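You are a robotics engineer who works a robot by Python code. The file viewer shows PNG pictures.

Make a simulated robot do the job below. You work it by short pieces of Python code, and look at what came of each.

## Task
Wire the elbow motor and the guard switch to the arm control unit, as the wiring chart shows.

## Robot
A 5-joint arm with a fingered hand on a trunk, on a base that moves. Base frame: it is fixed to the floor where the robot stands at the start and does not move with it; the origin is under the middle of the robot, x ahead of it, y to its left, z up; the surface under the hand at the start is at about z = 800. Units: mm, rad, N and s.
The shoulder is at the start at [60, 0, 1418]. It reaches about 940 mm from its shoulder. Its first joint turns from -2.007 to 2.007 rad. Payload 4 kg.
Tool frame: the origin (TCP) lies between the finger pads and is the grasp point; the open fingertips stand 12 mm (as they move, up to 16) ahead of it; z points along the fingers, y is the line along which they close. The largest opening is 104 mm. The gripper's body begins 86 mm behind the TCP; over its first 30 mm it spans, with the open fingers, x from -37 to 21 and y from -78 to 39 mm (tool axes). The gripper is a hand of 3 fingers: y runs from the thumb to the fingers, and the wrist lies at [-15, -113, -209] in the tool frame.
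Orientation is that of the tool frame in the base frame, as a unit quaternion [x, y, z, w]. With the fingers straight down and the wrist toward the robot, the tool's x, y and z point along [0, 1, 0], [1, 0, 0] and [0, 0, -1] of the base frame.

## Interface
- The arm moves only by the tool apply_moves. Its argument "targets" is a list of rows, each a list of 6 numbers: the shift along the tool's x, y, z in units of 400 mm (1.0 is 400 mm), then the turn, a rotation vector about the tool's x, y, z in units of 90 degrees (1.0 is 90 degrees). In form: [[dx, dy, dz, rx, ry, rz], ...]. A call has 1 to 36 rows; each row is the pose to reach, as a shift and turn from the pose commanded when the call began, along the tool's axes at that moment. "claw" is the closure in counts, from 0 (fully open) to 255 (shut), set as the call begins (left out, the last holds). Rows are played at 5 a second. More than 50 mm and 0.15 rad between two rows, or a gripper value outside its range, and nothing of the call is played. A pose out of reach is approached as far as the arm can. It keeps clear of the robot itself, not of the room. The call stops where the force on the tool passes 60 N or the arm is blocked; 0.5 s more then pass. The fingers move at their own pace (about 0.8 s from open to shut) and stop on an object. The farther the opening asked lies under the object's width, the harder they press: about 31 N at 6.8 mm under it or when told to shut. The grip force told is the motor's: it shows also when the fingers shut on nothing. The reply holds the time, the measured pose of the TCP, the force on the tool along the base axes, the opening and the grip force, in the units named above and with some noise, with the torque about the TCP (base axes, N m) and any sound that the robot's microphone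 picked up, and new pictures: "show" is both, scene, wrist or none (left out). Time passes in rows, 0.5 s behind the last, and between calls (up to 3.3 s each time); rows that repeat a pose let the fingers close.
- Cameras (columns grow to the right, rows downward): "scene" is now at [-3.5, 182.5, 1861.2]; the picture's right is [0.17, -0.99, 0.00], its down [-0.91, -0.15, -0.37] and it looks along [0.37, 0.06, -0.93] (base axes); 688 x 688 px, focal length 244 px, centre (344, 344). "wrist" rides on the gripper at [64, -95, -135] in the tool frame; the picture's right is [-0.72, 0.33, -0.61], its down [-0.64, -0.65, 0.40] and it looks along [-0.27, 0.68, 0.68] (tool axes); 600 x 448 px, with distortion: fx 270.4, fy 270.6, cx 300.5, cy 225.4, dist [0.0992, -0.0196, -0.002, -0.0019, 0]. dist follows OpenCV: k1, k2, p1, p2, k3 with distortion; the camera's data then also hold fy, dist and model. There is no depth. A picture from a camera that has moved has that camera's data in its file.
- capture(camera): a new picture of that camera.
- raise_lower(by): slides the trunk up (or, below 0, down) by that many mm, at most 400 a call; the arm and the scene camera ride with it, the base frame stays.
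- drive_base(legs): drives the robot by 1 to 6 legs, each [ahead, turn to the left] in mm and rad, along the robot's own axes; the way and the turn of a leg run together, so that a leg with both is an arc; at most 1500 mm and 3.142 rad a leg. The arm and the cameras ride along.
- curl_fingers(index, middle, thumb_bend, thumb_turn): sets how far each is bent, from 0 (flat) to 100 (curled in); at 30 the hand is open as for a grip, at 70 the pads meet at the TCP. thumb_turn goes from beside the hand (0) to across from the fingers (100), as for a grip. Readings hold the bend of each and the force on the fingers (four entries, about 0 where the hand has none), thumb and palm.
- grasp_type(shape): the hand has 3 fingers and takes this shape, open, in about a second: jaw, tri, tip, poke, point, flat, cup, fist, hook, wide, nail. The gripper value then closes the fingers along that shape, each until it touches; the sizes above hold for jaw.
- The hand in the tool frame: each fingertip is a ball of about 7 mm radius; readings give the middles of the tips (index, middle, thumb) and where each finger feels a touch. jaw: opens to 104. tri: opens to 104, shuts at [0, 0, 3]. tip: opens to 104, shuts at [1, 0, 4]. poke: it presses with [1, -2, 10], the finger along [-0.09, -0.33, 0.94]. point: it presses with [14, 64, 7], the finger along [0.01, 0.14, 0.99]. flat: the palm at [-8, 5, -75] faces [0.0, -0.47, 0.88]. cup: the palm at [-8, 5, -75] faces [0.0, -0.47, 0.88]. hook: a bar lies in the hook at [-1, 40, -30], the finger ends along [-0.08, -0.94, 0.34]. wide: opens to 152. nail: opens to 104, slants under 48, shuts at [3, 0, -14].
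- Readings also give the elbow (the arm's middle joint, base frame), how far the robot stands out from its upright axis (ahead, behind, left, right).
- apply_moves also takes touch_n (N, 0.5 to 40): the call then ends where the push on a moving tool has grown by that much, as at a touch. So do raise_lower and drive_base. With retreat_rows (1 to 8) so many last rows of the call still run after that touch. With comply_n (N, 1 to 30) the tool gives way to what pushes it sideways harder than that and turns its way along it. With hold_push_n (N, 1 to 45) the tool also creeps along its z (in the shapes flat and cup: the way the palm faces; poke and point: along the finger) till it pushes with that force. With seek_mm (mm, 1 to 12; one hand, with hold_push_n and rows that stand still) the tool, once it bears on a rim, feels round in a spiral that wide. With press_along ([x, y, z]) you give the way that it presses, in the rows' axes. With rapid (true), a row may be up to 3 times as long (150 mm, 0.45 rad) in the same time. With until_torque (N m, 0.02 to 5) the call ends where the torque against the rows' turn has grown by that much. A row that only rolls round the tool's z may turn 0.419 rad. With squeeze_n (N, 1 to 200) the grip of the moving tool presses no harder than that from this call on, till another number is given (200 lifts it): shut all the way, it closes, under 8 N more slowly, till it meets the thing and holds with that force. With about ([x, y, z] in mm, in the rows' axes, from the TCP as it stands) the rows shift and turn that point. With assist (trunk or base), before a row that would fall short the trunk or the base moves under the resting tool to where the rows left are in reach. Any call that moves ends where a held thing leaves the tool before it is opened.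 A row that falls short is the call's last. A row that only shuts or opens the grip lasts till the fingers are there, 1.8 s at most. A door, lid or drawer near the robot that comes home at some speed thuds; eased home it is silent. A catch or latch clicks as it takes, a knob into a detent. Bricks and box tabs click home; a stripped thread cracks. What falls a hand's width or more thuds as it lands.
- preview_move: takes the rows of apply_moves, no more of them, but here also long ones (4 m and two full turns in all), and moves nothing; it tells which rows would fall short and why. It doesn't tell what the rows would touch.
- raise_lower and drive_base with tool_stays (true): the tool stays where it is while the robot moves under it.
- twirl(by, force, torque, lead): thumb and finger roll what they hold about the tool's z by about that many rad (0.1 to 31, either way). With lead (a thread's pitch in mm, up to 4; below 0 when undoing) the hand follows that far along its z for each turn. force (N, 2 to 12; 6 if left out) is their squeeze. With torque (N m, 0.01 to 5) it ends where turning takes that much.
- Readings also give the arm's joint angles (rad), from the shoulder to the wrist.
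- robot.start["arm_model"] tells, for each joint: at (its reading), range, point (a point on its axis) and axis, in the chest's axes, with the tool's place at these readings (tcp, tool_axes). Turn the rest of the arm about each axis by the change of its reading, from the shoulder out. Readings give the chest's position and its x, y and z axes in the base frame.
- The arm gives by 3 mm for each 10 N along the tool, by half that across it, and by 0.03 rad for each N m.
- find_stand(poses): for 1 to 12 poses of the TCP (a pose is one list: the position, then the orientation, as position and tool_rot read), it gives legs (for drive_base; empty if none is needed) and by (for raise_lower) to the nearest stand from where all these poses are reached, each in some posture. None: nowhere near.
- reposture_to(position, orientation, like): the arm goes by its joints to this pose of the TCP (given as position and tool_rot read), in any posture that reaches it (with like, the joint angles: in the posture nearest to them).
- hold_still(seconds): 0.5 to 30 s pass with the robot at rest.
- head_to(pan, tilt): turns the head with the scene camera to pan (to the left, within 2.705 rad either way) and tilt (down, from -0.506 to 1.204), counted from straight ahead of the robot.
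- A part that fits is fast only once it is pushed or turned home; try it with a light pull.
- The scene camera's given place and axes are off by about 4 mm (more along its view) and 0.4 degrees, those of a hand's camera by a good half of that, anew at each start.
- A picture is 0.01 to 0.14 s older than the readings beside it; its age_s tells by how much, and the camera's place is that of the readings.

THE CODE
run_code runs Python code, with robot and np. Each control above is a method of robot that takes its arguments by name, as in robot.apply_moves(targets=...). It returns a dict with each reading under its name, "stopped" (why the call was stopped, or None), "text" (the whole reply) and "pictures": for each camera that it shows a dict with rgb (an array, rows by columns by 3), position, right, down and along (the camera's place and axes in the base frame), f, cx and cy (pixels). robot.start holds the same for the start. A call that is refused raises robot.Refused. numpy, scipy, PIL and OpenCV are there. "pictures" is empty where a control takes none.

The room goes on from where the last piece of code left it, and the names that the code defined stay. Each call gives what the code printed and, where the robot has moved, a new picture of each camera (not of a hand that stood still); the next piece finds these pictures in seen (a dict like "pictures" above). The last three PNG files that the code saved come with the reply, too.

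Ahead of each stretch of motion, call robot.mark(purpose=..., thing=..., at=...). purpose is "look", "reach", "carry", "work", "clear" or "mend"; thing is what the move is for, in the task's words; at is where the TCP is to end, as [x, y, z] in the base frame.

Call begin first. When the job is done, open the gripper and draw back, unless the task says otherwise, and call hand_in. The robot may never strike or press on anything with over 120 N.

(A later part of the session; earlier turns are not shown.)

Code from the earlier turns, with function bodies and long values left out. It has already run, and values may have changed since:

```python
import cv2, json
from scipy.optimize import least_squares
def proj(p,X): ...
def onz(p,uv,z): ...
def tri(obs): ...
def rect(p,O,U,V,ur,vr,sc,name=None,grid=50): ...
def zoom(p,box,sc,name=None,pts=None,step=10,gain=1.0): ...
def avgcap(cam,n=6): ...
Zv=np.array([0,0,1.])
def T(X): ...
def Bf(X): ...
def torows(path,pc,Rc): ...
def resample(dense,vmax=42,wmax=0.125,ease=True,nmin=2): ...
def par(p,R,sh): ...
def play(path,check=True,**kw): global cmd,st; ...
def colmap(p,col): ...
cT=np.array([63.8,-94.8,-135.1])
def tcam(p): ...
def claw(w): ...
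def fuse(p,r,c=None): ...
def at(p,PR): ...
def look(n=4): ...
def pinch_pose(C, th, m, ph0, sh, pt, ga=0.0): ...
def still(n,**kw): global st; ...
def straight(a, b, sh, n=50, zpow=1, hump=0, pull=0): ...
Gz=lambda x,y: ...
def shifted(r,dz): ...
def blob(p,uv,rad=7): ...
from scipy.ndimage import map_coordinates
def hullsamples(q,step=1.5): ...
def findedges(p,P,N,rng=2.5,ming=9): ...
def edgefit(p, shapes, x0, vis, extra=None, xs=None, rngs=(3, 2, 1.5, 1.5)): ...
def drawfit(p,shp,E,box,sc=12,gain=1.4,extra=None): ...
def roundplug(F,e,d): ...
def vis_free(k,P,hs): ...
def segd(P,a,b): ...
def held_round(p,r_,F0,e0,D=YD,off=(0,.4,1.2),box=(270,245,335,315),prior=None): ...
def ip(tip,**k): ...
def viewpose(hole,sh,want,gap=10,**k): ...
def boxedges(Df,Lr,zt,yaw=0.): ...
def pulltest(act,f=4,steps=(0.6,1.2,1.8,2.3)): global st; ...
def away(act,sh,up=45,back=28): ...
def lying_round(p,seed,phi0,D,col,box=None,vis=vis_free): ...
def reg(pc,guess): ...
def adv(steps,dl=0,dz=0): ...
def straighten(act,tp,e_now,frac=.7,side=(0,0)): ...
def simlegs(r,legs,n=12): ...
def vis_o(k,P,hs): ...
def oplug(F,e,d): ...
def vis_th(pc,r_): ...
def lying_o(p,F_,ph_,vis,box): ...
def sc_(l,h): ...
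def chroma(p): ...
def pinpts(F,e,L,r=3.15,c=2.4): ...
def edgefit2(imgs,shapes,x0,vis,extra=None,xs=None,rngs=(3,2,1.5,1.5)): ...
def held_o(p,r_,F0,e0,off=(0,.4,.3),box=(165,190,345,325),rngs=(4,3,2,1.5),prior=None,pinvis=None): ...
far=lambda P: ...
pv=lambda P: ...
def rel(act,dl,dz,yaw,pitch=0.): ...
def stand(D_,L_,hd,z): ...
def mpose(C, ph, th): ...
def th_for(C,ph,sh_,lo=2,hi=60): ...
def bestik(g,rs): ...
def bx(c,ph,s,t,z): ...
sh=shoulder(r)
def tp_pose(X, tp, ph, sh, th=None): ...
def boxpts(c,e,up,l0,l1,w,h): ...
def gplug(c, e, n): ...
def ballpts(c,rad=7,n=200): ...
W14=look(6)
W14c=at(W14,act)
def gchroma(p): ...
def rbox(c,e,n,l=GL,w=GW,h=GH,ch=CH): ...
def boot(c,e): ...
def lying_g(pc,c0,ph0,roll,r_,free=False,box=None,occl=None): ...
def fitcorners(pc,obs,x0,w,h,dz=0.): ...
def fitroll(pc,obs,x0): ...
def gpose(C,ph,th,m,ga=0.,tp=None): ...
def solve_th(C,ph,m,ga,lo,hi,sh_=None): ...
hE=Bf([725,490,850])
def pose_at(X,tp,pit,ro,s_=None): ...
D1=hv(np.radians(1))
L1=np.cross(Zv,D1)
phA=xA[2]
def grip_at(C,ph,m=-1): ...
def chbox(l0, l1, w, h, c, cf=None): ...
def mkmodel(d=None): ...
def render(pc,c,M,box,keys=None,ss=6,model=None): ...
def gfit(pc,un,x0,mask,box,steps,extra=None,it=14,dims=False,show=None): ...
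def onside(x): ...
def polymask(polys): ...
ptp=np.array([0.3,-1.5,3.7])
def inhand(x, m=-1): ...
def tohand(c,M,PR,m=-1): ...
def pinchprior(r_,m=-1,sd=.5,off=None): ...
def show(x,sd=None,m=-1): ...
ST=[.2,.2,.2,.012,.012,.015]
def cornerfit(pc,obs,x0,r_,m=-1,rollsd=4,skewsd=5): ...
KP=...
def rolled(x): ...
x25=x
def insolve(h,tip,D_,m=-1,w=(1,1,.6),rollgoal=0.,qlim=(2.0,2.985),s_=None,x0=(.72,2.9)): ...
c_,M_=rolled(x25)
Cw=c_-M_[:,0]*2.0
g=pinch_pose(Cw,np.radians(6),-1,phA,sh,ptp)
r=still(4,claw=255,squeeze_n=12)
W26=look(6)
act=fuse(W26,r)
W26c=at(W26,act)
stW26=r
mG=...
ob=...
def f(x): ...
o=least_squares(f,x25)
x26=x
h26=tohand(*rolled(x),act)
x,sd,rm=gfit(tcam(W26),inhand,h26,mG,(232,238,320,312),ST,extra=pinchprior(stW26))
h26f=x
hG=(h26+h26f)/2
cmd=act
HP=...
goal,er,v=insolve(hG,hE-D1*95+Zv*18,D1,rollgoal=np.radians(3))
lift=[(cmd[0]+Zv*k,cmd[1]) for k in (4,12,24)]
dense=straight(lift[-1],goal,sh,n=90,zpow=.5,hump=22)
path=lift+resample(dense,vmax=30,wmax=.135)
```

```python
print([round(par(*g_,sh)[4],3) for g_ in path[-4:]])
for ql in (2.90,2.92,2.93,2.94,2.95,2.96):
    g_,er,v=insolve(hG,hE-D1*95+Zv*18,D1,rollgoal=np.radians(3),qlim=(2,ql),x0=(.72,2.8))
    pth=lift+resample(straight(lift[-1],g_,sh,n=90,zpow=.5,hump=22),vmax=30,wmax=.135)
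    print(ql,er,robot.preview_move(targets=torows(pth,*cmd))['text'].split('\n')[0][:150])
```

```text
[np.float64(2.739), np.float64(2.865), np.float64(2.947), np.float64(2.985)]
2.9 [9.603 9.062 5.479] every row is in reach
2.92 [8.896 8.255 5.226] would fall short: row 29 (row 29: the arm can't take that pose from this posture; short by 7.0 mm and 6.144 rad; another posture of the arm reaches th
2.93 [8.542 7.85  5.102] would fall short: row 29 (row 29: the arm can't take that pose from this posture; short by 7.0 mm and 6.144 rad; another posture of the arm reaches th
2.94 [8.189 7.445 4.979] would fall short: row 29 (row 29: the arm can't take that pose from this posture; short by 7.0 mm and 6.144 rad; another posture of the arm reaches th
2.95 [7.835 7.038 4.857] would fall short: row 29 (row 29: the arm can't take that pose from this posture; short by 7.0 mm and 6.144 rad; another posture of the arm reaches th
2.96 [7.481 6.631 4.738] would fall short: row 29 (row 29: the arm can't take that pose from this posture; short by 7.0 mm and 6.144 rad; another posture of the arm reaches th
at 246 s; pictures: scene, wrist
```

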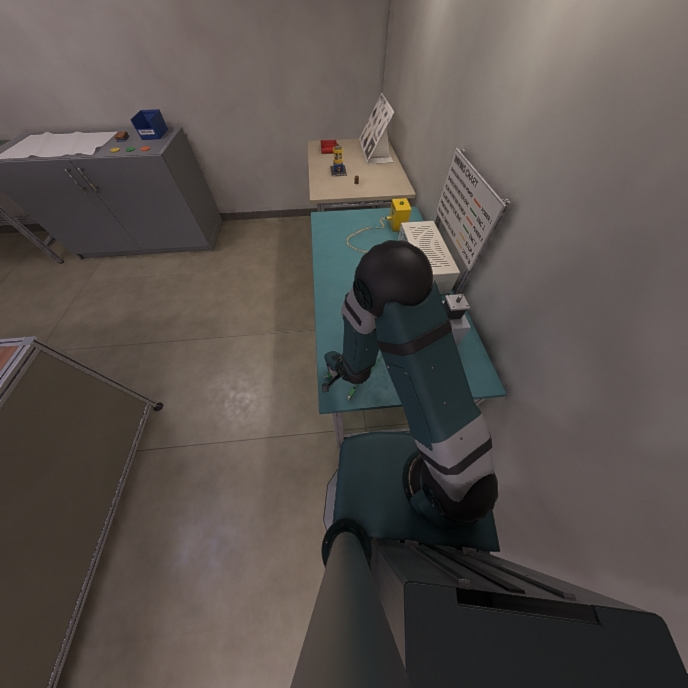

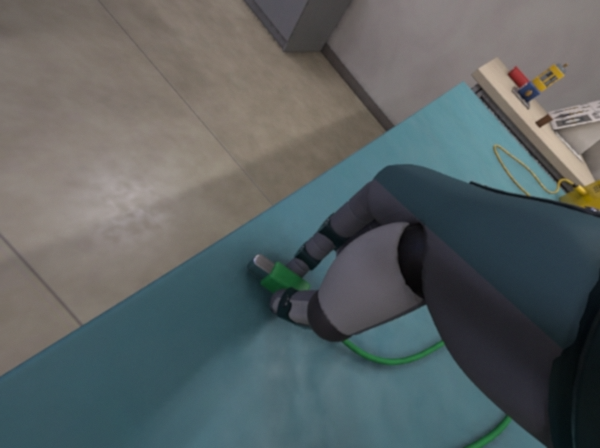

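```python
def trial(ro,pit=.72):
    g_=pose_at(hE-D1*110+Zv*18,ptp,pit,ro); pth=lift+resample(straight(lift[-1],g_,sh,n=90,zpow=.5,hump=22),vmax=40,wmax=.145)
    return robot.preview_move(targets=torows(pth,*cmd))['text'].split('\n')[0][:110]
for ro in (2.905,2.912,-2.88,-2.90,-2.912,-2.93,-2.96,-2.99): print(ro,trial(ro))
for ro in (-2.9,-2.85):
    for pit in (.65,.72,.8):
        g=pose_at(hE-D1*15,ptp,pit,ro); e_t=g[1].T@D1; n_t=g[1].T@-Zv
        th_=np.arctan2(e_t[2],e_t[0]); de=np.arcsin(e_t[1]); zz=np.array([-np.sin(th_),0,np.cos(th_)])
        print(ro,pit,'th %.1f skew %.1f roll %.1f'%tuple(np.degrees([th_,de,np.arcsin(n_t@zz)])),np.round((g[0]+HP@g[1].T)[:,2]-800),'cam',T(g[0]+g[1]@cT))
```

```text
2.905 every row is in reach
2.912 would fall short: row 27 (row 27: the arm can't take that pose from this posture; short by 8.0 mm and 6.144 ra
-2.88 every row is in reach
-2.9 every row is in reach
-2.912 every row is in reach
-2.93 every row is in reach
-2.96 every row is in reach
-2.99 every row is in reach
-2.9 0.65 th 20.7 skew -10.7 roll -2.9 [37.  2.  7. 13. 12. 18.  9. 52. 43.] cam [740.151 333.63  932.   ]
-2.9 0.72 th 20.7 skew -11.5 roll 1.0 [36.  5. 13. 18. 15. 24. 16. 52. 43.] cam [741.317 339.613 942.111]
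-2.9 0.8 th 20.7 skew -12.4 roll 5.5 [36.  8. 19. 24. 19. 31. 24. 52. 43.] cam [742.813 347.282 953.112]
-2.85 0.65 th 22.5 skew -12.8 roll -3.7 [37.  3.  7. 14. 13. 20. 10. 53. 42.] cam [738.901 332.187 929.656]
-2.85 0.72 th 22.5 skew -13.6 roll 0.2 [36.  5. 13. 19. 17. 26. 16. 53. 42.] cam [740.024 338.016 939.898]
-2.85 0.8 th 22.5 skew -14.6 roll 4.7 [36.  9. 20. 26. 20. 33. 24. 53. 42.] cam [741.471 345.52  951.061]
at 246 s; pictures: scene, wrist
```

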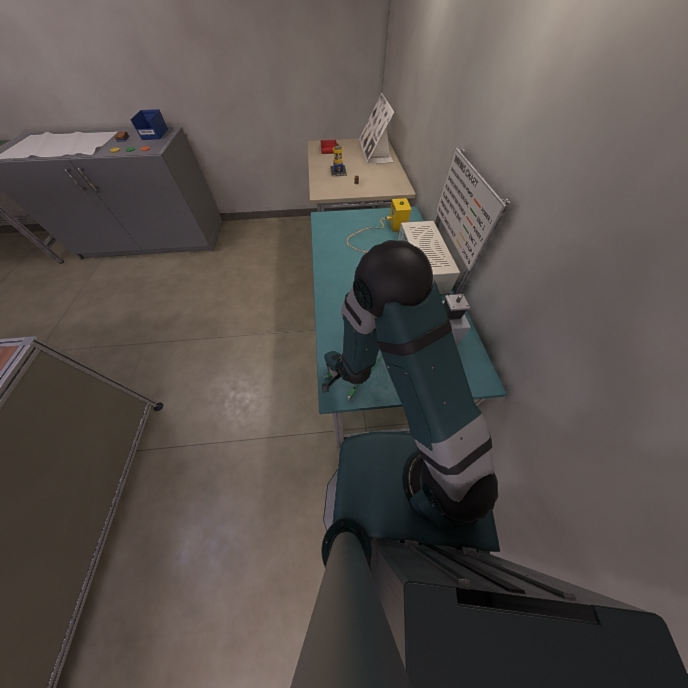

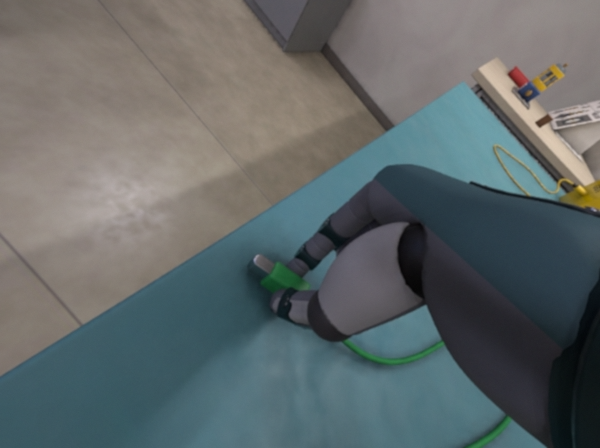

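```python
cmd=act; Cw=act[0]+act[1]@ptp; print(T(Cw))
robot.mark(purpose='mend',thing='first plug of the green lead (pinch it anew)',at=list(map(float,act[0])))
r=play([pinch_pose(Cw+Zv*dz,np.radians(t),-1,phA,sh,ptp)[:2] for dz,t in ((.9,8),(1.6,10.5))],check=False)
back=[cmd,cmd]+[pinch_pose(Cw+Zv*dz,np.radians(t),-1,phA,sh,ptp)[:2] for dz,t in ((1.8,13),(1.8,17),(1.6,20))]
r=play(back,check=False,claw=claw(21))
W27=look(6); act=fuse(W27,r); W27c=at(W27,act); stW27=r
def init_fit(pc,un,x0,mask,box,steps,starts,**k):
    out=[gfit(pc,un,np.array(x0)+d,mask,box,steps,it=6,**k) for d in starts]; b=min(out,key=lambda o:o[2]); print([round(o[2],2) for o in out])
    return b[0]
zoom(W27,(235,225,325,320),10,'a.png',gain=1.6)
```

```text
[335.856  98.545 809.183]
t 246.7 stop: None | T [335.745  98.723 815.3  ] F(T) [-0.222  0.024  0.1  ] tq [0.012 0.026 0.   ] | w 8.8 gf 12.1 [11.1, 0.1, 0.1, 0.0, 11.1, 0.0] q [-0.627  0.682  2.423 -0.635  0.291] zc 1130.8
    fingertips: [[1.7, 8.6, 3.1], [-9.0, -3.2, -57.8], [-0.2, -13.4, 1.8]] / touch: [[0.9, 4.4, 4.1], -, [-0.4, -8.0, 3.8]] / joints allow a turn about the tool's z of: [0.0, 0.0]
    err to aim (T) [-0.752 -1.489  0.933] rot [ 0.004 -0.004  0.003]
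t 248.9 stop: None | T [337.716 100.309 814.4  ] F(T) [-0.329 -0.549  0.8  ] tq [0.019 0.007 0.01 ] | w 24.1 gf 0.0 [0.0, 0.0, 0.0, 0.0, 0.0, 0.1] q [-0.611  0.719  2.456 -0.754  0.545] zc 1130.8
    fingertips: [[-0.1, 17.6, 3.9], [-8.1, -4.1, -47.0], [0.3, -18.0, 2.9]] / joints allow a turn about the tool's z of: [0.0, 0.0]
    err to aim (T) [0.313 0.264 0.242] rot [-0.002 -0.002 -0.004]
at 249 s; pictures: scene, wrist, a.png
```

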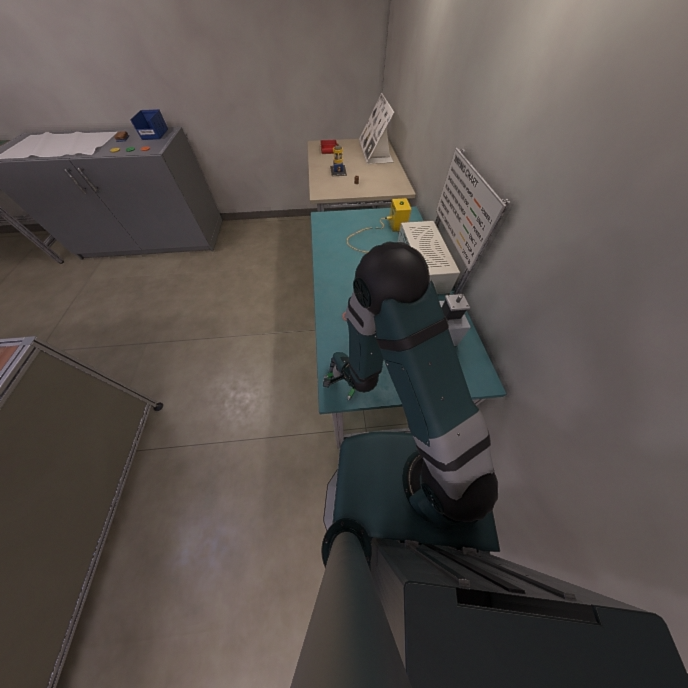

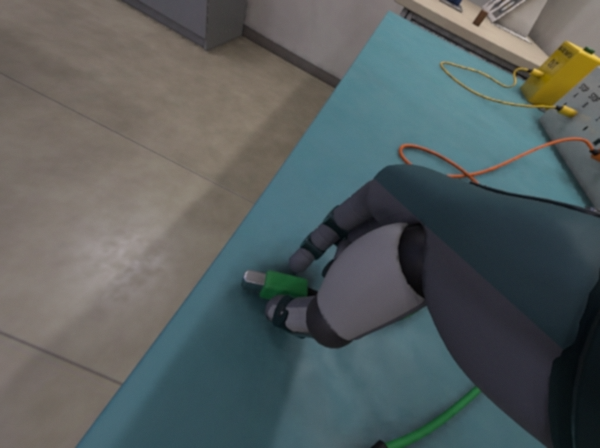

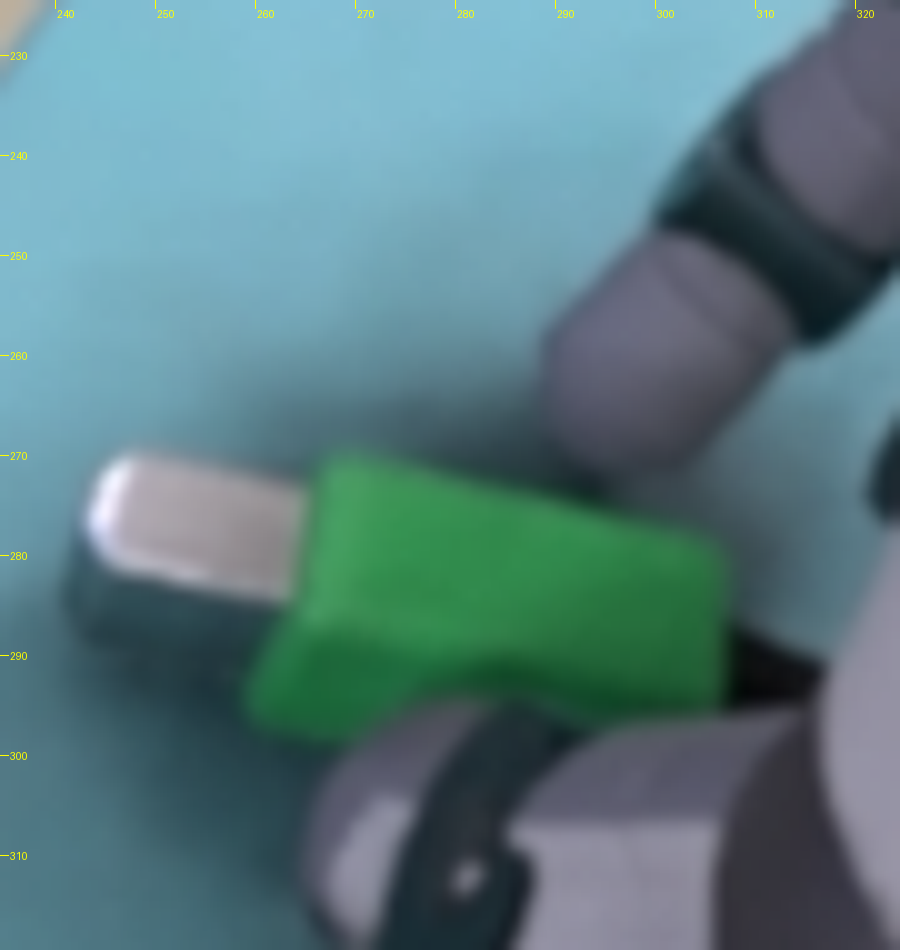

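```python
def cornerflat(pc,ob,x0):
    def f(x):
        c,M=rolled(x); return np.r_[np.concatenate([proj(pc,c+M@np.array(KP[k]))[0]-uv for k,uv in ob.items()]),x[3]/.03]
    o=least_squares(f,x0); print(o.x[:2],np.degrees(o.x[2:]),np.round(o.fun,1)); return o.x
x=cornerflat(W27c,dict(ftn=(265.5,287),ftf=(267.5,268.5),fbn=(258,296),rtf=(308,278.5),ttn=(242.5,280),ttf=(245,269),tbn=(240,286.5)),x26)
m27=polymask([[(262,303),(274,292.5),(286,291.5),(296,295),(306,294),(306,285),(322,287),(322,330),(262,330)],[(286.5,258),(296,243),(322,258),(301,274),(289,271)]])
x,sd,rm=gfit(W27c,rolled,x,m27,(230,248,320,315),[.2,.2,.012,.015],show='a.png'); print(x[:2],np.degrees(x[2:]),rm); x27=x
show(tohand(*rolled(x),act))
NEG=dict(qlim=(-2.985,-2.),x0=(.72,-2.9))
for t in (18,20,22):
    g=pinch_pose(act[0]+act[1]@ptp,np.radians(t),-1,phA,sh,ptp); h=tohand(*rolled(x27),g[:2]); print(t,np.degrees(h[3:]),insolve(h,hE,D1,rollgoal=np.radians(2),**NEG)[1:])
```

```text
[334.809  96.823] [-163.73    -0.704] [-1.6 -0.5 -0.5  0.4  0.7  0.1 -0.5 -0.1  0.8 -0.6  0.7  0.4  0.3  0.5 -0.4]
[334.438  96.785] [-163.107   -1.43 ] 2.8660513184146494
c [ 0.749 -3.298  6.459] lean 19.9 skew -17.0 roll -1.5 tip [ 24.435 -11.015  15.048] 
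18 [ 18.    -14.564  -1.43 ] (array([-2.508,  2.031,  3.089]), array([ 0.725, -2.875]))
20 [ 20.    -16.854  -1.43 ] (array([-2.358,  1.968,  3.044]), array([ 0.738, -2.823]))
22 [ 22.    -19.034  -1.43 ] (array([-2.199,  1.896,  2.995]), array([ 0.752, -2.773]))
at 249 s; pictures: a.png
```

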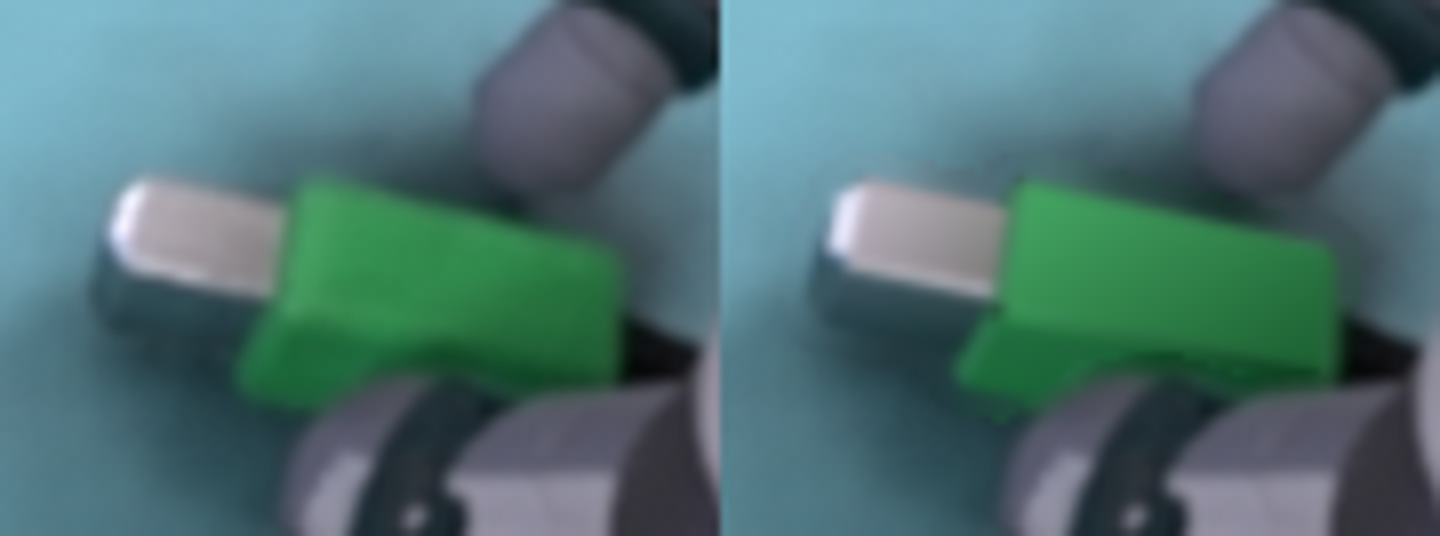

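```python
cmd=act; Cw=act[0]+act[1]@ptp; print(T(Cw)); Cw=Cw-act[1][:,0]*1.0; Cw[2]=809.9
g=pinch_pose(Cw,np.radians(19.5),-1,phA,sh,ptp)
robot.mark(purpose='reach',thing='first plug of the green lead',at=list(map(float,g[0])))
r=play([g[:2]],check=False,touch_n=3)
r=still(4,claw=255,squeeze_n=12)
W28=look(6); act=fuse(W28,r); W28c=at(W28,act); stW28=r
zoom(W28,(235,225,325,320),10,'a.png',gain=1.6)
```

```text
[335.804  98.583 811.038]
t 249.6 stop: None | T [337.092  99.117 813.6  ] F(T) [-0.322  2.014 -0.4  ] tq [ 0.022 -0.002  0.   ] | w 24.1 gf 0.1 [0.0, 0.0, 0.0, 0.0, 0.0, 0.1] q [-0.611  0.724  2.454 -0.761  0.529] zc 1130.8
    fingertips: [[-0.1, 17.6, 3.9], [-8.1, -4.1, -47.0], [0.3, -18.0, 2.9]] / joints allow a turn about the tool's z of: [0.0, 0.0]
    err to aim (T) [-1.158 -0.975  0.312] rot [ 0.006 -0.001  0.002]
t 251.7 stop: None | T [337.092  99.117 813.6  ] F(T) [-0.924  0.19   0.   ] tq [-0.013  0.006 -0.04 ] | w 13.3 gf 11.5 [9.7, 0.0, 0.0, 0.0, 9.6, 0.0] q [-0.611  0.724  2.454 -0.761  0.529] zc 1130.8
    mean force: [0.13, -0.12, 0.12] / fingertips: [[0.7, 11.2, 2.7], [-8.3, -3.5, -57.4], [-0.6, -11.6, 1.8]] / touch: [[0.0, 7.3, 3.4], -, [1.1, -5.9, 2.7]] / joints allow a turn about the tool's z of: [0.0, 0.0]
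at 252 s; pictures: scene, wrist, a.png
```

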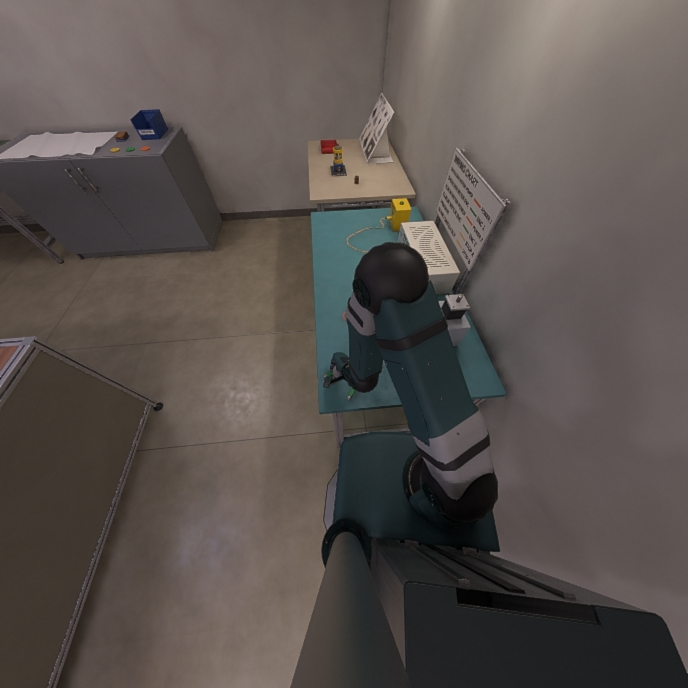

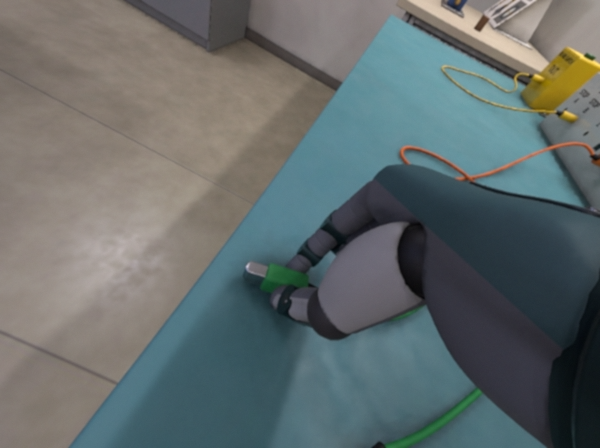

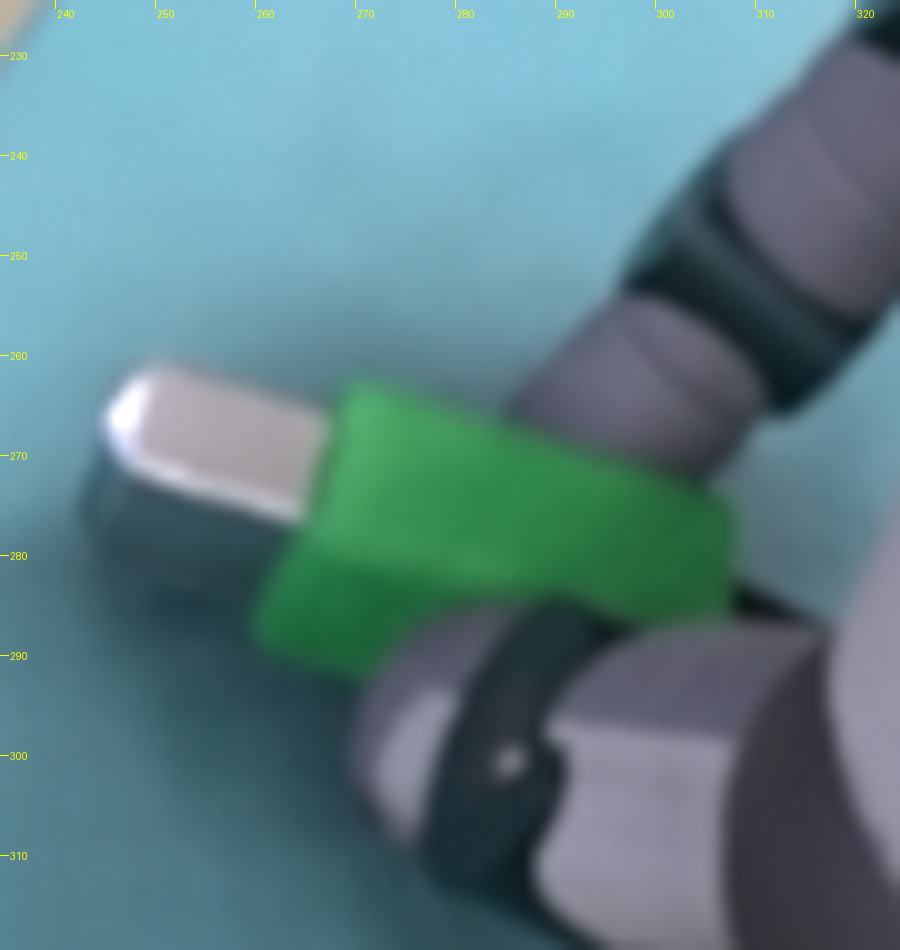

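```python
x=cornerflat(W28c,dict(ftn=(267.5,279.5),ftf=(269.5,261),fbn=(259,289),rtf=(309,274),ttn=(244,270),ttf=(247.5,259.8),tbn=(242,277.5)),x27)
mG=polymask([[(265,297),(276,283),(290,281.5),(299,285),(307,284),(307,280),(322,284),(322,330),(265,330)],[(283,265.5),(296,243),(322,263),(305,272.5)]]); BX=(230,243,320,312)
x,sd,rm=gfit(W28c,rolled,x,mG,BX,[.2,.2,.012,.015],show='a.png'); print(x[:2],np.degrees(x[2:]),rm); x28=x
h28=tohand(*rolled(x),act); show(h28)
x,sd,rm=gfit(tcam(W28),inhand,h28,mG,BX,ST,extra=pinchprior(stW28)); show(x,sd); print(rm); h28f=x
hG=(h28+h28f)/2; cmd=act
print(insolve(hG,hE,D1,rollgoal=np.radians(2),**NEG)[1:])
goal,er,v=insolve(hG,hE-D1*95+Zv*18,D1,rollgoal=np.radians(2),**NEG); print(er,v)
lift=[(cmd[0]+Zv*k,cmd[1]) for k in (4,12,24)]
dense=straight(lift[-1],goal,sh,n=90,zpow=.5,hump=30)
path=lift+resample(dense,vmax=30,wmax=.135); c_t,M_t=inhand(hG)
for p_,R_ in path: print(T(p_),'low %.0f'%((p_+HP@R_.T)[:,2].min()-800),'cam',T(p_+R_@cT),'e',T(R_@M_t[:,0]))
print(len(path),robot.preview_move(targets=torows(path,*cmd))['text'])
```

```text
[333.982 100.097] [-166.905   -0.376] [-2.4 -1.3 -0.3  0.7  0.6 -0.7 -0.3 -0.1  1.4  0.1  0.8  0.9  0.1  0.6 -0.2]
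[333.577  99.892] [-166.307    0.907] 3.2612143252801986
c [2.194 0.223 5.913] lean 19.4 skew -13.1 roll 1.3 tip [26.395 -5.766 14.442] 
c [ 2.281 -0.641  4.935] lean 20.6 skew -11.9 roll 2.2 tip [26.408 -6.085 14.021] ('sd', array([0.107, 0.247, 0.32 ]), array([0.544, 0.405, 0.836]))
3.087815664353953
(array([-0.065,  0.057,  2.031]), array([ 0.768, -2.889]))
[ 3.799 -3.415  1.372] [ 0.767 -2.803]
[337.621  99.677 817.385] low 7 cam [323.506   3.771 965.413] e [-0.974 -0.226 -0.01 ]
[337.621  99.677 825.385] low 15 cam [323.506   3.771 973.413] e [-0.974 -0.226 -0.01 ]
[337.621  99.677 837.385] low 27 cam [323.506   3.771 985.413] e [-0.974 -0.226 -0.01 ]
[343.917 108.829 844.784] low 35 cam [327.675   8.98  989.959] e [-0.961 -0.27  -0.06 ]
[356.328 126.868 852.921] low 43 cam [335.19   19.222 991.755] e [-0.925 -0.344 -0.163]
[368.529 144.603 859.642] low 50 cam [343.917  29.549 991.802] e [-0.872 -0.412 -0.264]
[380.557 162.088 865.581] low 56 cam [353.862  40.035 990.881] e [-0.804 -0.472 -0.361]
[392.445 179.369 870.886] low 61 cam [365.005  50.762 989.278] e [-0.722 -0.525 -0.451]
[404.223 196.488 875.597] low 63 cam [377.3    61.816 987.168] e [-0.626 -0.569 -0.533]
[415.914 213.482 879.723] low 65 cam [390.683  73.285 984.688] e [-0.52  -0.602 -0.606]
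[427.54  230.382 883.258] low 66 cam [405.071  85.247 981.953] e [-0.404 -0.625 -0.668]
[439.119 247.214 886.191] low 67 cam [420.364  97.777 979.069] e [-0.28  -0.638 -0.717]
[450.668 264.001 888.513] low 68 cam [436.446 110.934 976.136] e [-0.152 -0.639 -0.754]
[462.198 280.761 890.219] low 68 cam [453.192 124.766 973.249] e [-0.02  -0.63  -0.777]
[473.72  297.509 891.307] low 68 cam [470.462 139.306 970.494] e [ 0.112 -0.61  -0.785]
[485.242 314.257 891.786] low 68 cam [488.111 154.572 967.955] e [ 0.242 -0.579 -0.778]
[496.77  331.015 891.665] low 68 cam [505.985 170.57  965.707] e [ 0.368 -0.54  -0.757]
[508.308 347.786 890.971] low 68 cam [523.931 187.291 963.818] e [ 0.487 -0.492 -0.722]
[519.858 364.575 889.737] low 67 cam [541.793 204.712 962.348] e [ 0.598 -0.436 -0.672]
[531.42  381.381 888.005] low 67 cam [559.416 222.803 961.345] e [ 0.699 -0.373 -0.61 ]
[542.992 398.203 885.825] low 62 cam [576.652 241.523 960.845] e [ 0.787 -0.304 -0.537]
[554.574 415.038 883.257] low 55 cam [593.358 260.825 960.869] e [ 0.861 -0.231 -0.453]
[566.16  431.88  880.367] low 48 cam [609.405 280.656 961.427] e [ 0.92  -0.155 -0.361]
[577.748 448.723 877.228] low 41 cam [624.673 300.96  962.513] e [ 0.962 -0.075 -0.262]
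[589.331 465.56  873.919] low 35 cam [639.058 321.676 964.108] e [ 0.987  0.006 -0.159]
[596.855 476.497 871.715] low 31 cam [647.894 335.333 965.401] e [ 0.994  0.059 -0.091]
[600.326 481.543 870.691] low 29 cam [651.829 341.68  966.061] e [ 0.995  0.083 -0.06 ]
27 every row is in reach
fingertips at the last pose, as now bent (base frame): [[728.0, 248.0, 854.0], [691.0, 204.0, 879.0], [734.0, 248.0, 876.0]]
at 252 s; pictures: scene, wrist, a.png
```

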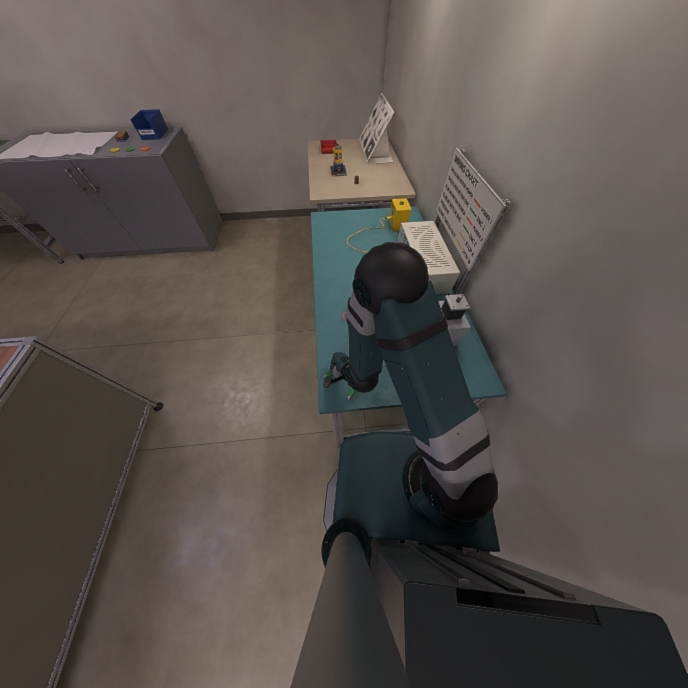

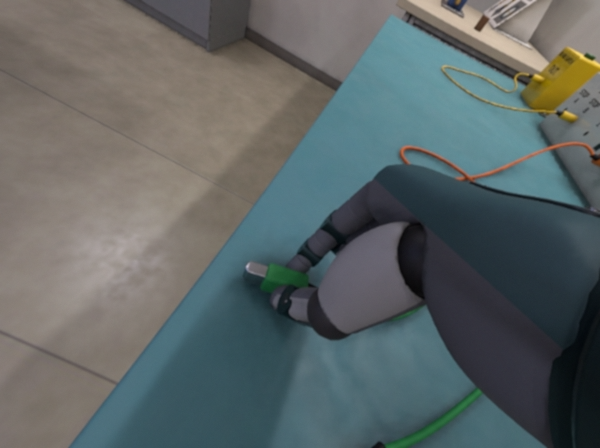

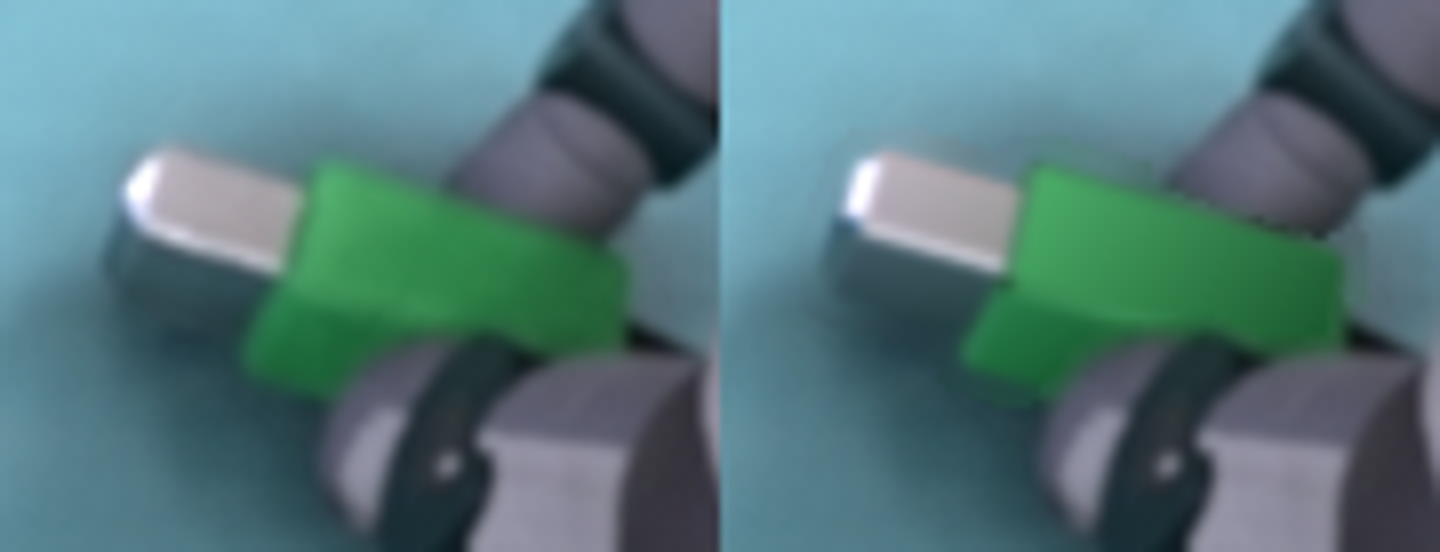

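```python
robot.mark(purpose='carry',thing='first plug of the green lead',at=list(map(float,goal[0])))
r=play(path,check=False)
W29=look(6); act=fuse(W29,r); W29c=at(W29,act); stW29=r
c_t,M_t=inhand(hG)
drawfit(tcam(W29),gplug(c_t,M_t[:,0],M_t[:,1]),[],(235,225,325,320),10,gain=1.5).save('a.png')
```

```text
t 257.7 stop: None | T [597.334 485.781 865.7  ] F(T) [-0.937 -0.349 -0.3  ] tq [-0.01   0.028  0.01 ] | w 13.0 gf 12.2 [9.8, 0.1, 0.1, 0.0, 9.6, 0.0] q [-0.138  1.065  1.401 -0.119 -2.805] zc 1130.8
    fingertips: [[0.7, 11.2, 2.7], [-8.3, -3.5, -57.4], [-0.2, -10.4, 1.7]] / touch: [[0.2, 6.9, 3.2], -, [1.1, -5.8, 3.2]] / joints allow a turn about the tool's z of: [0.0, 0.0]
    err to aim (T) [-2.992  4.238 -4.991] rot [-0.008 -0.004  0.003]
at 258 s; pictures: scene, wrist, a.png
```

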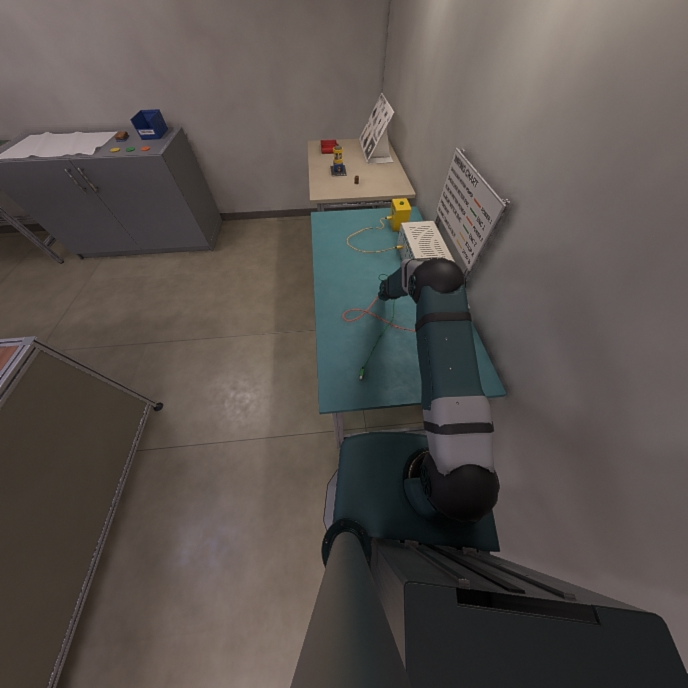

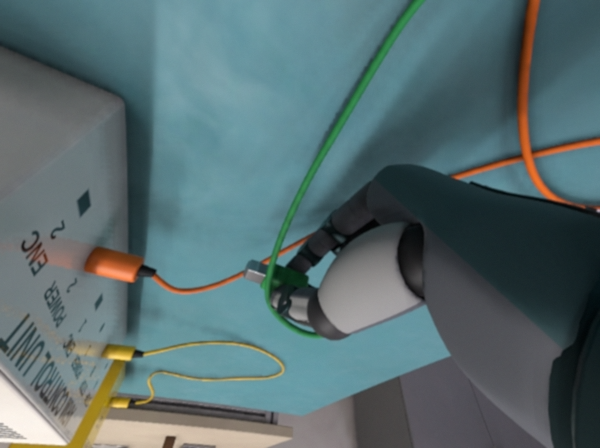

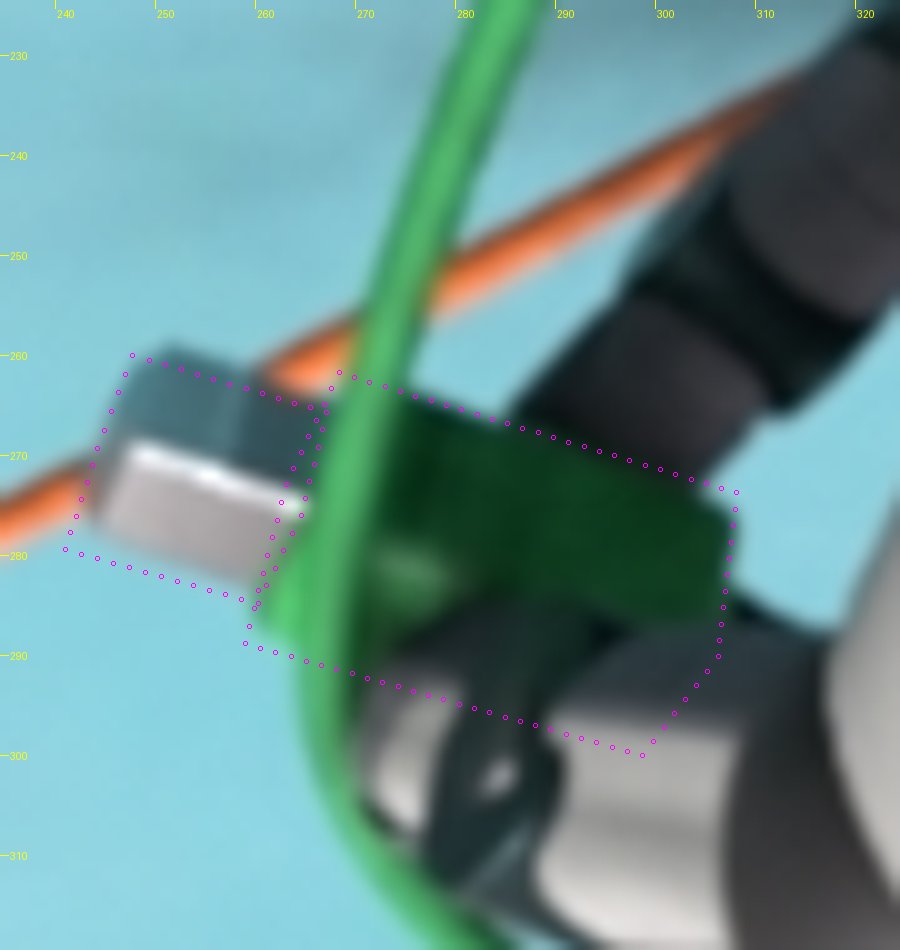

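```python
S11,_=avgcap('scene',8)
zoom(S11,(335,250,435,390),7,'a.png',gain=1.5)
zoom(W29,(220,150,400,360),5,'b.png',gain=1.4)
# the lead's apparent width gives its distance
def width_at(p,uv,dirn):
    n=np.array([-dirn[1],dirn[0]],float); n/=np.linalg.norm(n); s=np.arange(-12,12.01,.1); X=np.array(uv)+s[:,None]*n
    g=colmap(p,'g'); v=map_coordinates(g,[X[:,1],X[:,0]],order=1); bg=np.r_[v[:15],v[-15:]].mean(); m=v>(bg+v.max())/2; return m.sum()*.1, X[m].mean(0)
for uv,d in (((412,8),(.6,-.8)),((375,65),(.55,-.83)),((335,132),(.5,-.86)),((303,192),(.42,-.9)),((283,232),(.35,-.94)),((283,320),(.75,.65)),((300,331),(.9,.4))):
    print(uv,width_at(W29,uv,d))
print('ref',width_at(W14,(230,136),(.55,.83)),np.linalg.norm(onz(W14c,(230,136),803)-W14c['position']),(onz(W14c,(230,136),803)-W14c['position'])@W14c['along'])
```

```text
(412, 8) (np.float64(9.1), array([412.,   8.]))
(375, 65) (np.float64(8.4), array([374.291,  64.53 ]))
(335, 132) (np.float64(7.7), array([334.568, 131.749]))
(303, 192) (np.float64(6.800000000000001), array([301.324, 191.218]))
(283, 232) (np.float64(6.4), array([282.578, 231.843]))
(283, 320) (np.float64(5.800000000000001), array([282.64 , 320.416]))
(300, 331) (np.float64(5.6000000000000005), array([299.817, 331.411]))
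ref (np.float64(6.9), array([231.084, 135.282])) 168.92894067676067 156.15227651455118
at 258 s; pictures: a.png, b.png
```

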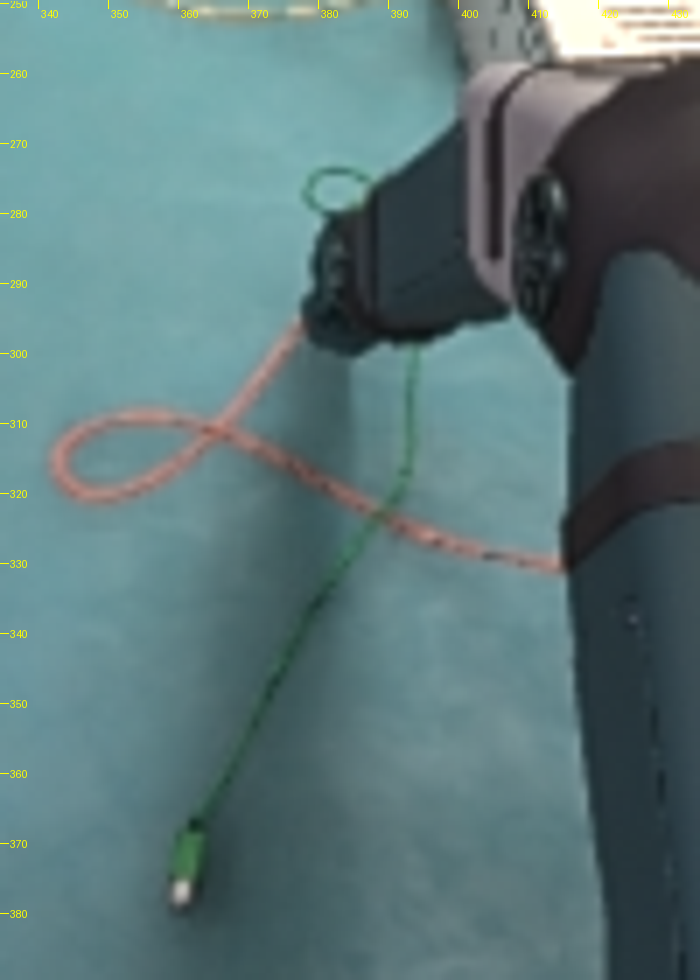

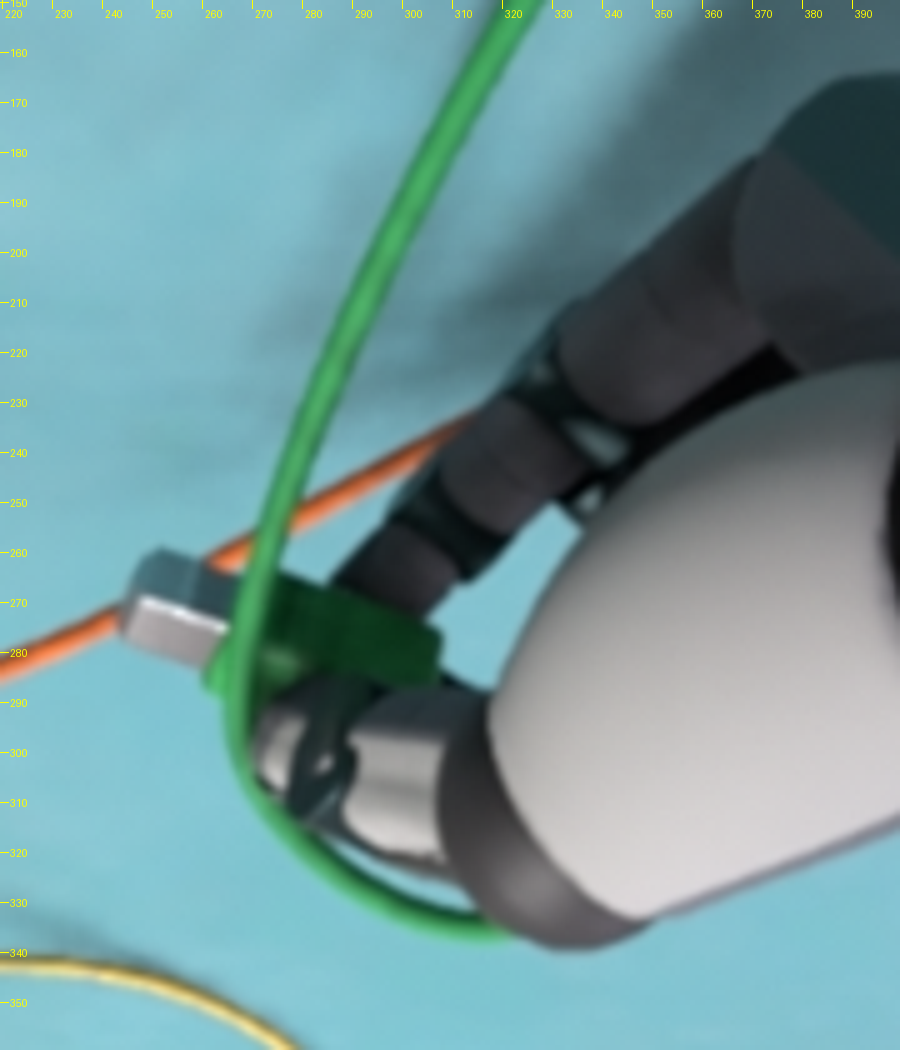

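```python
uv=proj(W29c,hE)[0]; bE=blob(W29c,uv+[0,0],11) ; print(uv,bE)
cmd=act; Cw=act[0]+act[1]@ptp
g1=pose_at(Cw+Zv*75-L1*55-D1*30,ptp,.85,-2.0)
path=resample(straight(cmd,g1,sh),vmax=20,wmax=.135); print(len(path),T(g1[1]@M_t[:,0]),T(g1[0]+g1[1]@cT))
robot.mark(purpose='mend',thing='green lead looped over its plug',at=list(map(float,g1[0])))
r=play(path)
W30=look(4); act=fuse(W30,r); W30c=at(W30,act); stW30=r
S12,_=avgcap('scene',6); zoom(S12,(335,250,435,390),7,'a.png',gain=1.5)
```

```text
[ 72.883 199.203] [nan nan]
8 [ 0.727 -0.411 -0.55 ] [ 591.028  277.601 1025.868]
t 259.7 stop: None | T [566.815 431.861 941.7  ] F(T) [ 0.517  0.619 -0.2  ] tq [-0.013  0.006  0.   ] | w 13.0 gf 12.1 [9.7, 0.0, 0.0, 0.1, 9.6, 0.0] q [-0.197  0.784  1.583  0.052 -1.998] zc 1130.8
    fingertips: [[0.7, 11.2, 2.7], [-8.3, -3.5, -57.4], [-0.2, -10.4, 1.7]] / touch: [[0.0, 7.4, 3.2], -, [1.4, -5.4, 2.1]] / joints allow a turn about the tool's z of: [0.0, 0.0]
    err to aim (T) [-0.859  0.34  -0.069] rot [ 0.003 -0.    -0.002]
at 260 s; pictures: scene, wrist, a.png
```

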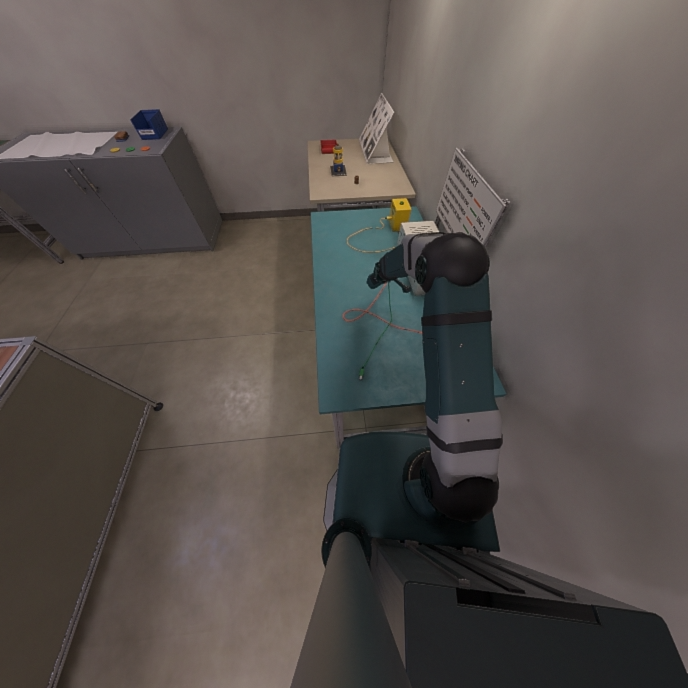

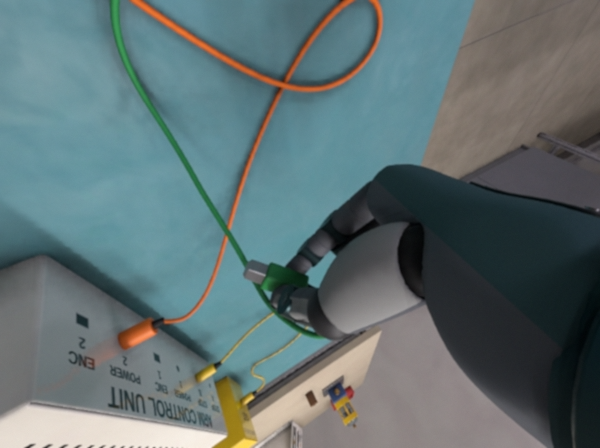

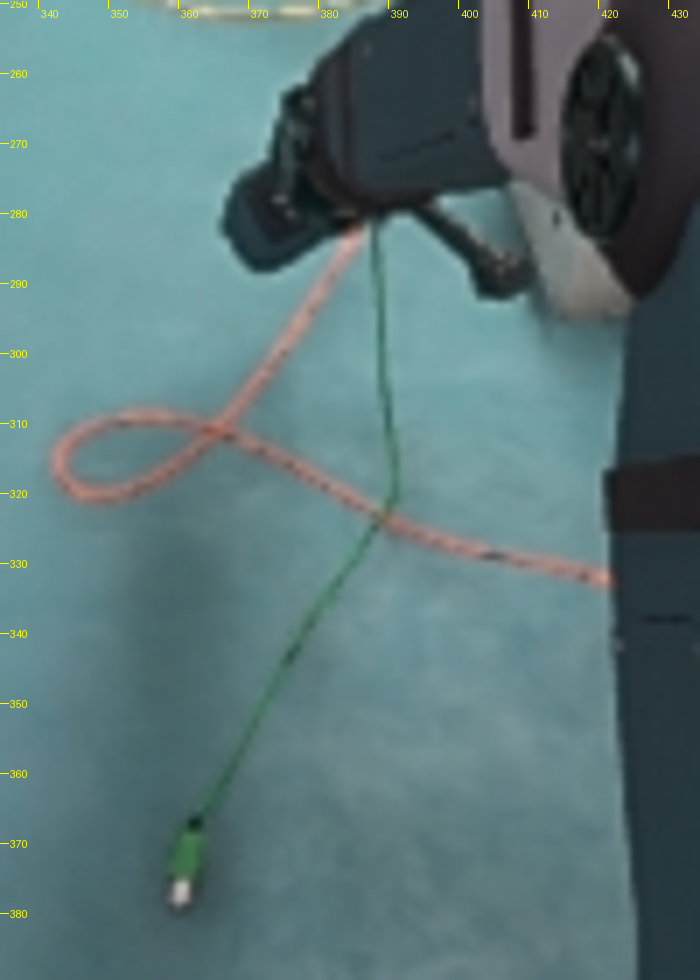

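```python
def blob2(p,uv,rad):
    a=np.asarray(p['rgb'],float).sum(2); u,v=int(round(uv[0])),int(round(uv[1])); sub=a[v-rad:v+rad+1,u-rad:u+rad+1]
    yy,xx=np.mgrid[v-rad:v+rad+1,u-rad:u+rad+1]; lo=sub[rad-1:rad+2,rad-1:rad+2].min(); bg=np.median(np.r_[sub[0],sub[-1],sub[:,0],sub[:,-1]])
    w=np.clip(((bg-sub)/(bg-lo)-.25)/.5,0,1); n,lab=cv2.connectedComponents((w>0).astype(np.uint8)); w=w*(lab==lab[rad,rad])
    return np.array([(w*xx).sum(),(w*yy).sum()])/w.sum()
bs={'E2':((84,203),(82,320),15),'E1':((99,301),(157,358),9),'P1':((102,329),(181,371),5)}
for k,(u1,u2,rad) in bs.items():
    b1,b2=blob2(W29,u1,rad),blob2(W30,u2,rad); X,res=tri([(W29c,b1),(W30c,b2)]); print(k,b1,b2,T(X),res,'| z850',T(onz(W29c,b1,850)),T(onz(W30c,b2,850)))
print(T(W29c['position']),T(W30c['position']))
rect(W29c,Bf([720,500,850]),-L1,Zv,(-190,70),(-55,75),4,'a.png',grid=10)
rect(W30c,Bf([720,500,850]),-L1,Zv,(-190,70),(-55,75),4,'b.png',grid=10)
```

```text
E2 [ 83.569 202.658] [ 81.8   320.379] [717.446 484.288 854.821] [array([-0.3,  0.3]), array([-0. , -0.3])] | z850 [720.302 490.245 850.   ] [721.299 490.54  850.   ]
E1 [ 98.246 301.527] [156.459 357.446] [717.653 604.363 853.165] [array([-0.1,  0.1]), array([ 0. , -0.1])] | z850 [719.532 611.811 850.   ] [720.128 610.571 850.   ]
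code170:5: RuntimeWarning: invalid value encountered in divide
  return np.array([(w*xx).sum(),(w*yy).sum()])/w.sum()
P1 [101.496 327.269] [nan nan] [nan nan nan] [array([nan, nan]), array([nan, nan])] | z850 [719.131 667.135 850.   ] [nan nan nan]
[650.693 345.724 960.601] [ 589.456  276.603 1024.115]
at 260 s; pictures: a.png, b.png
```

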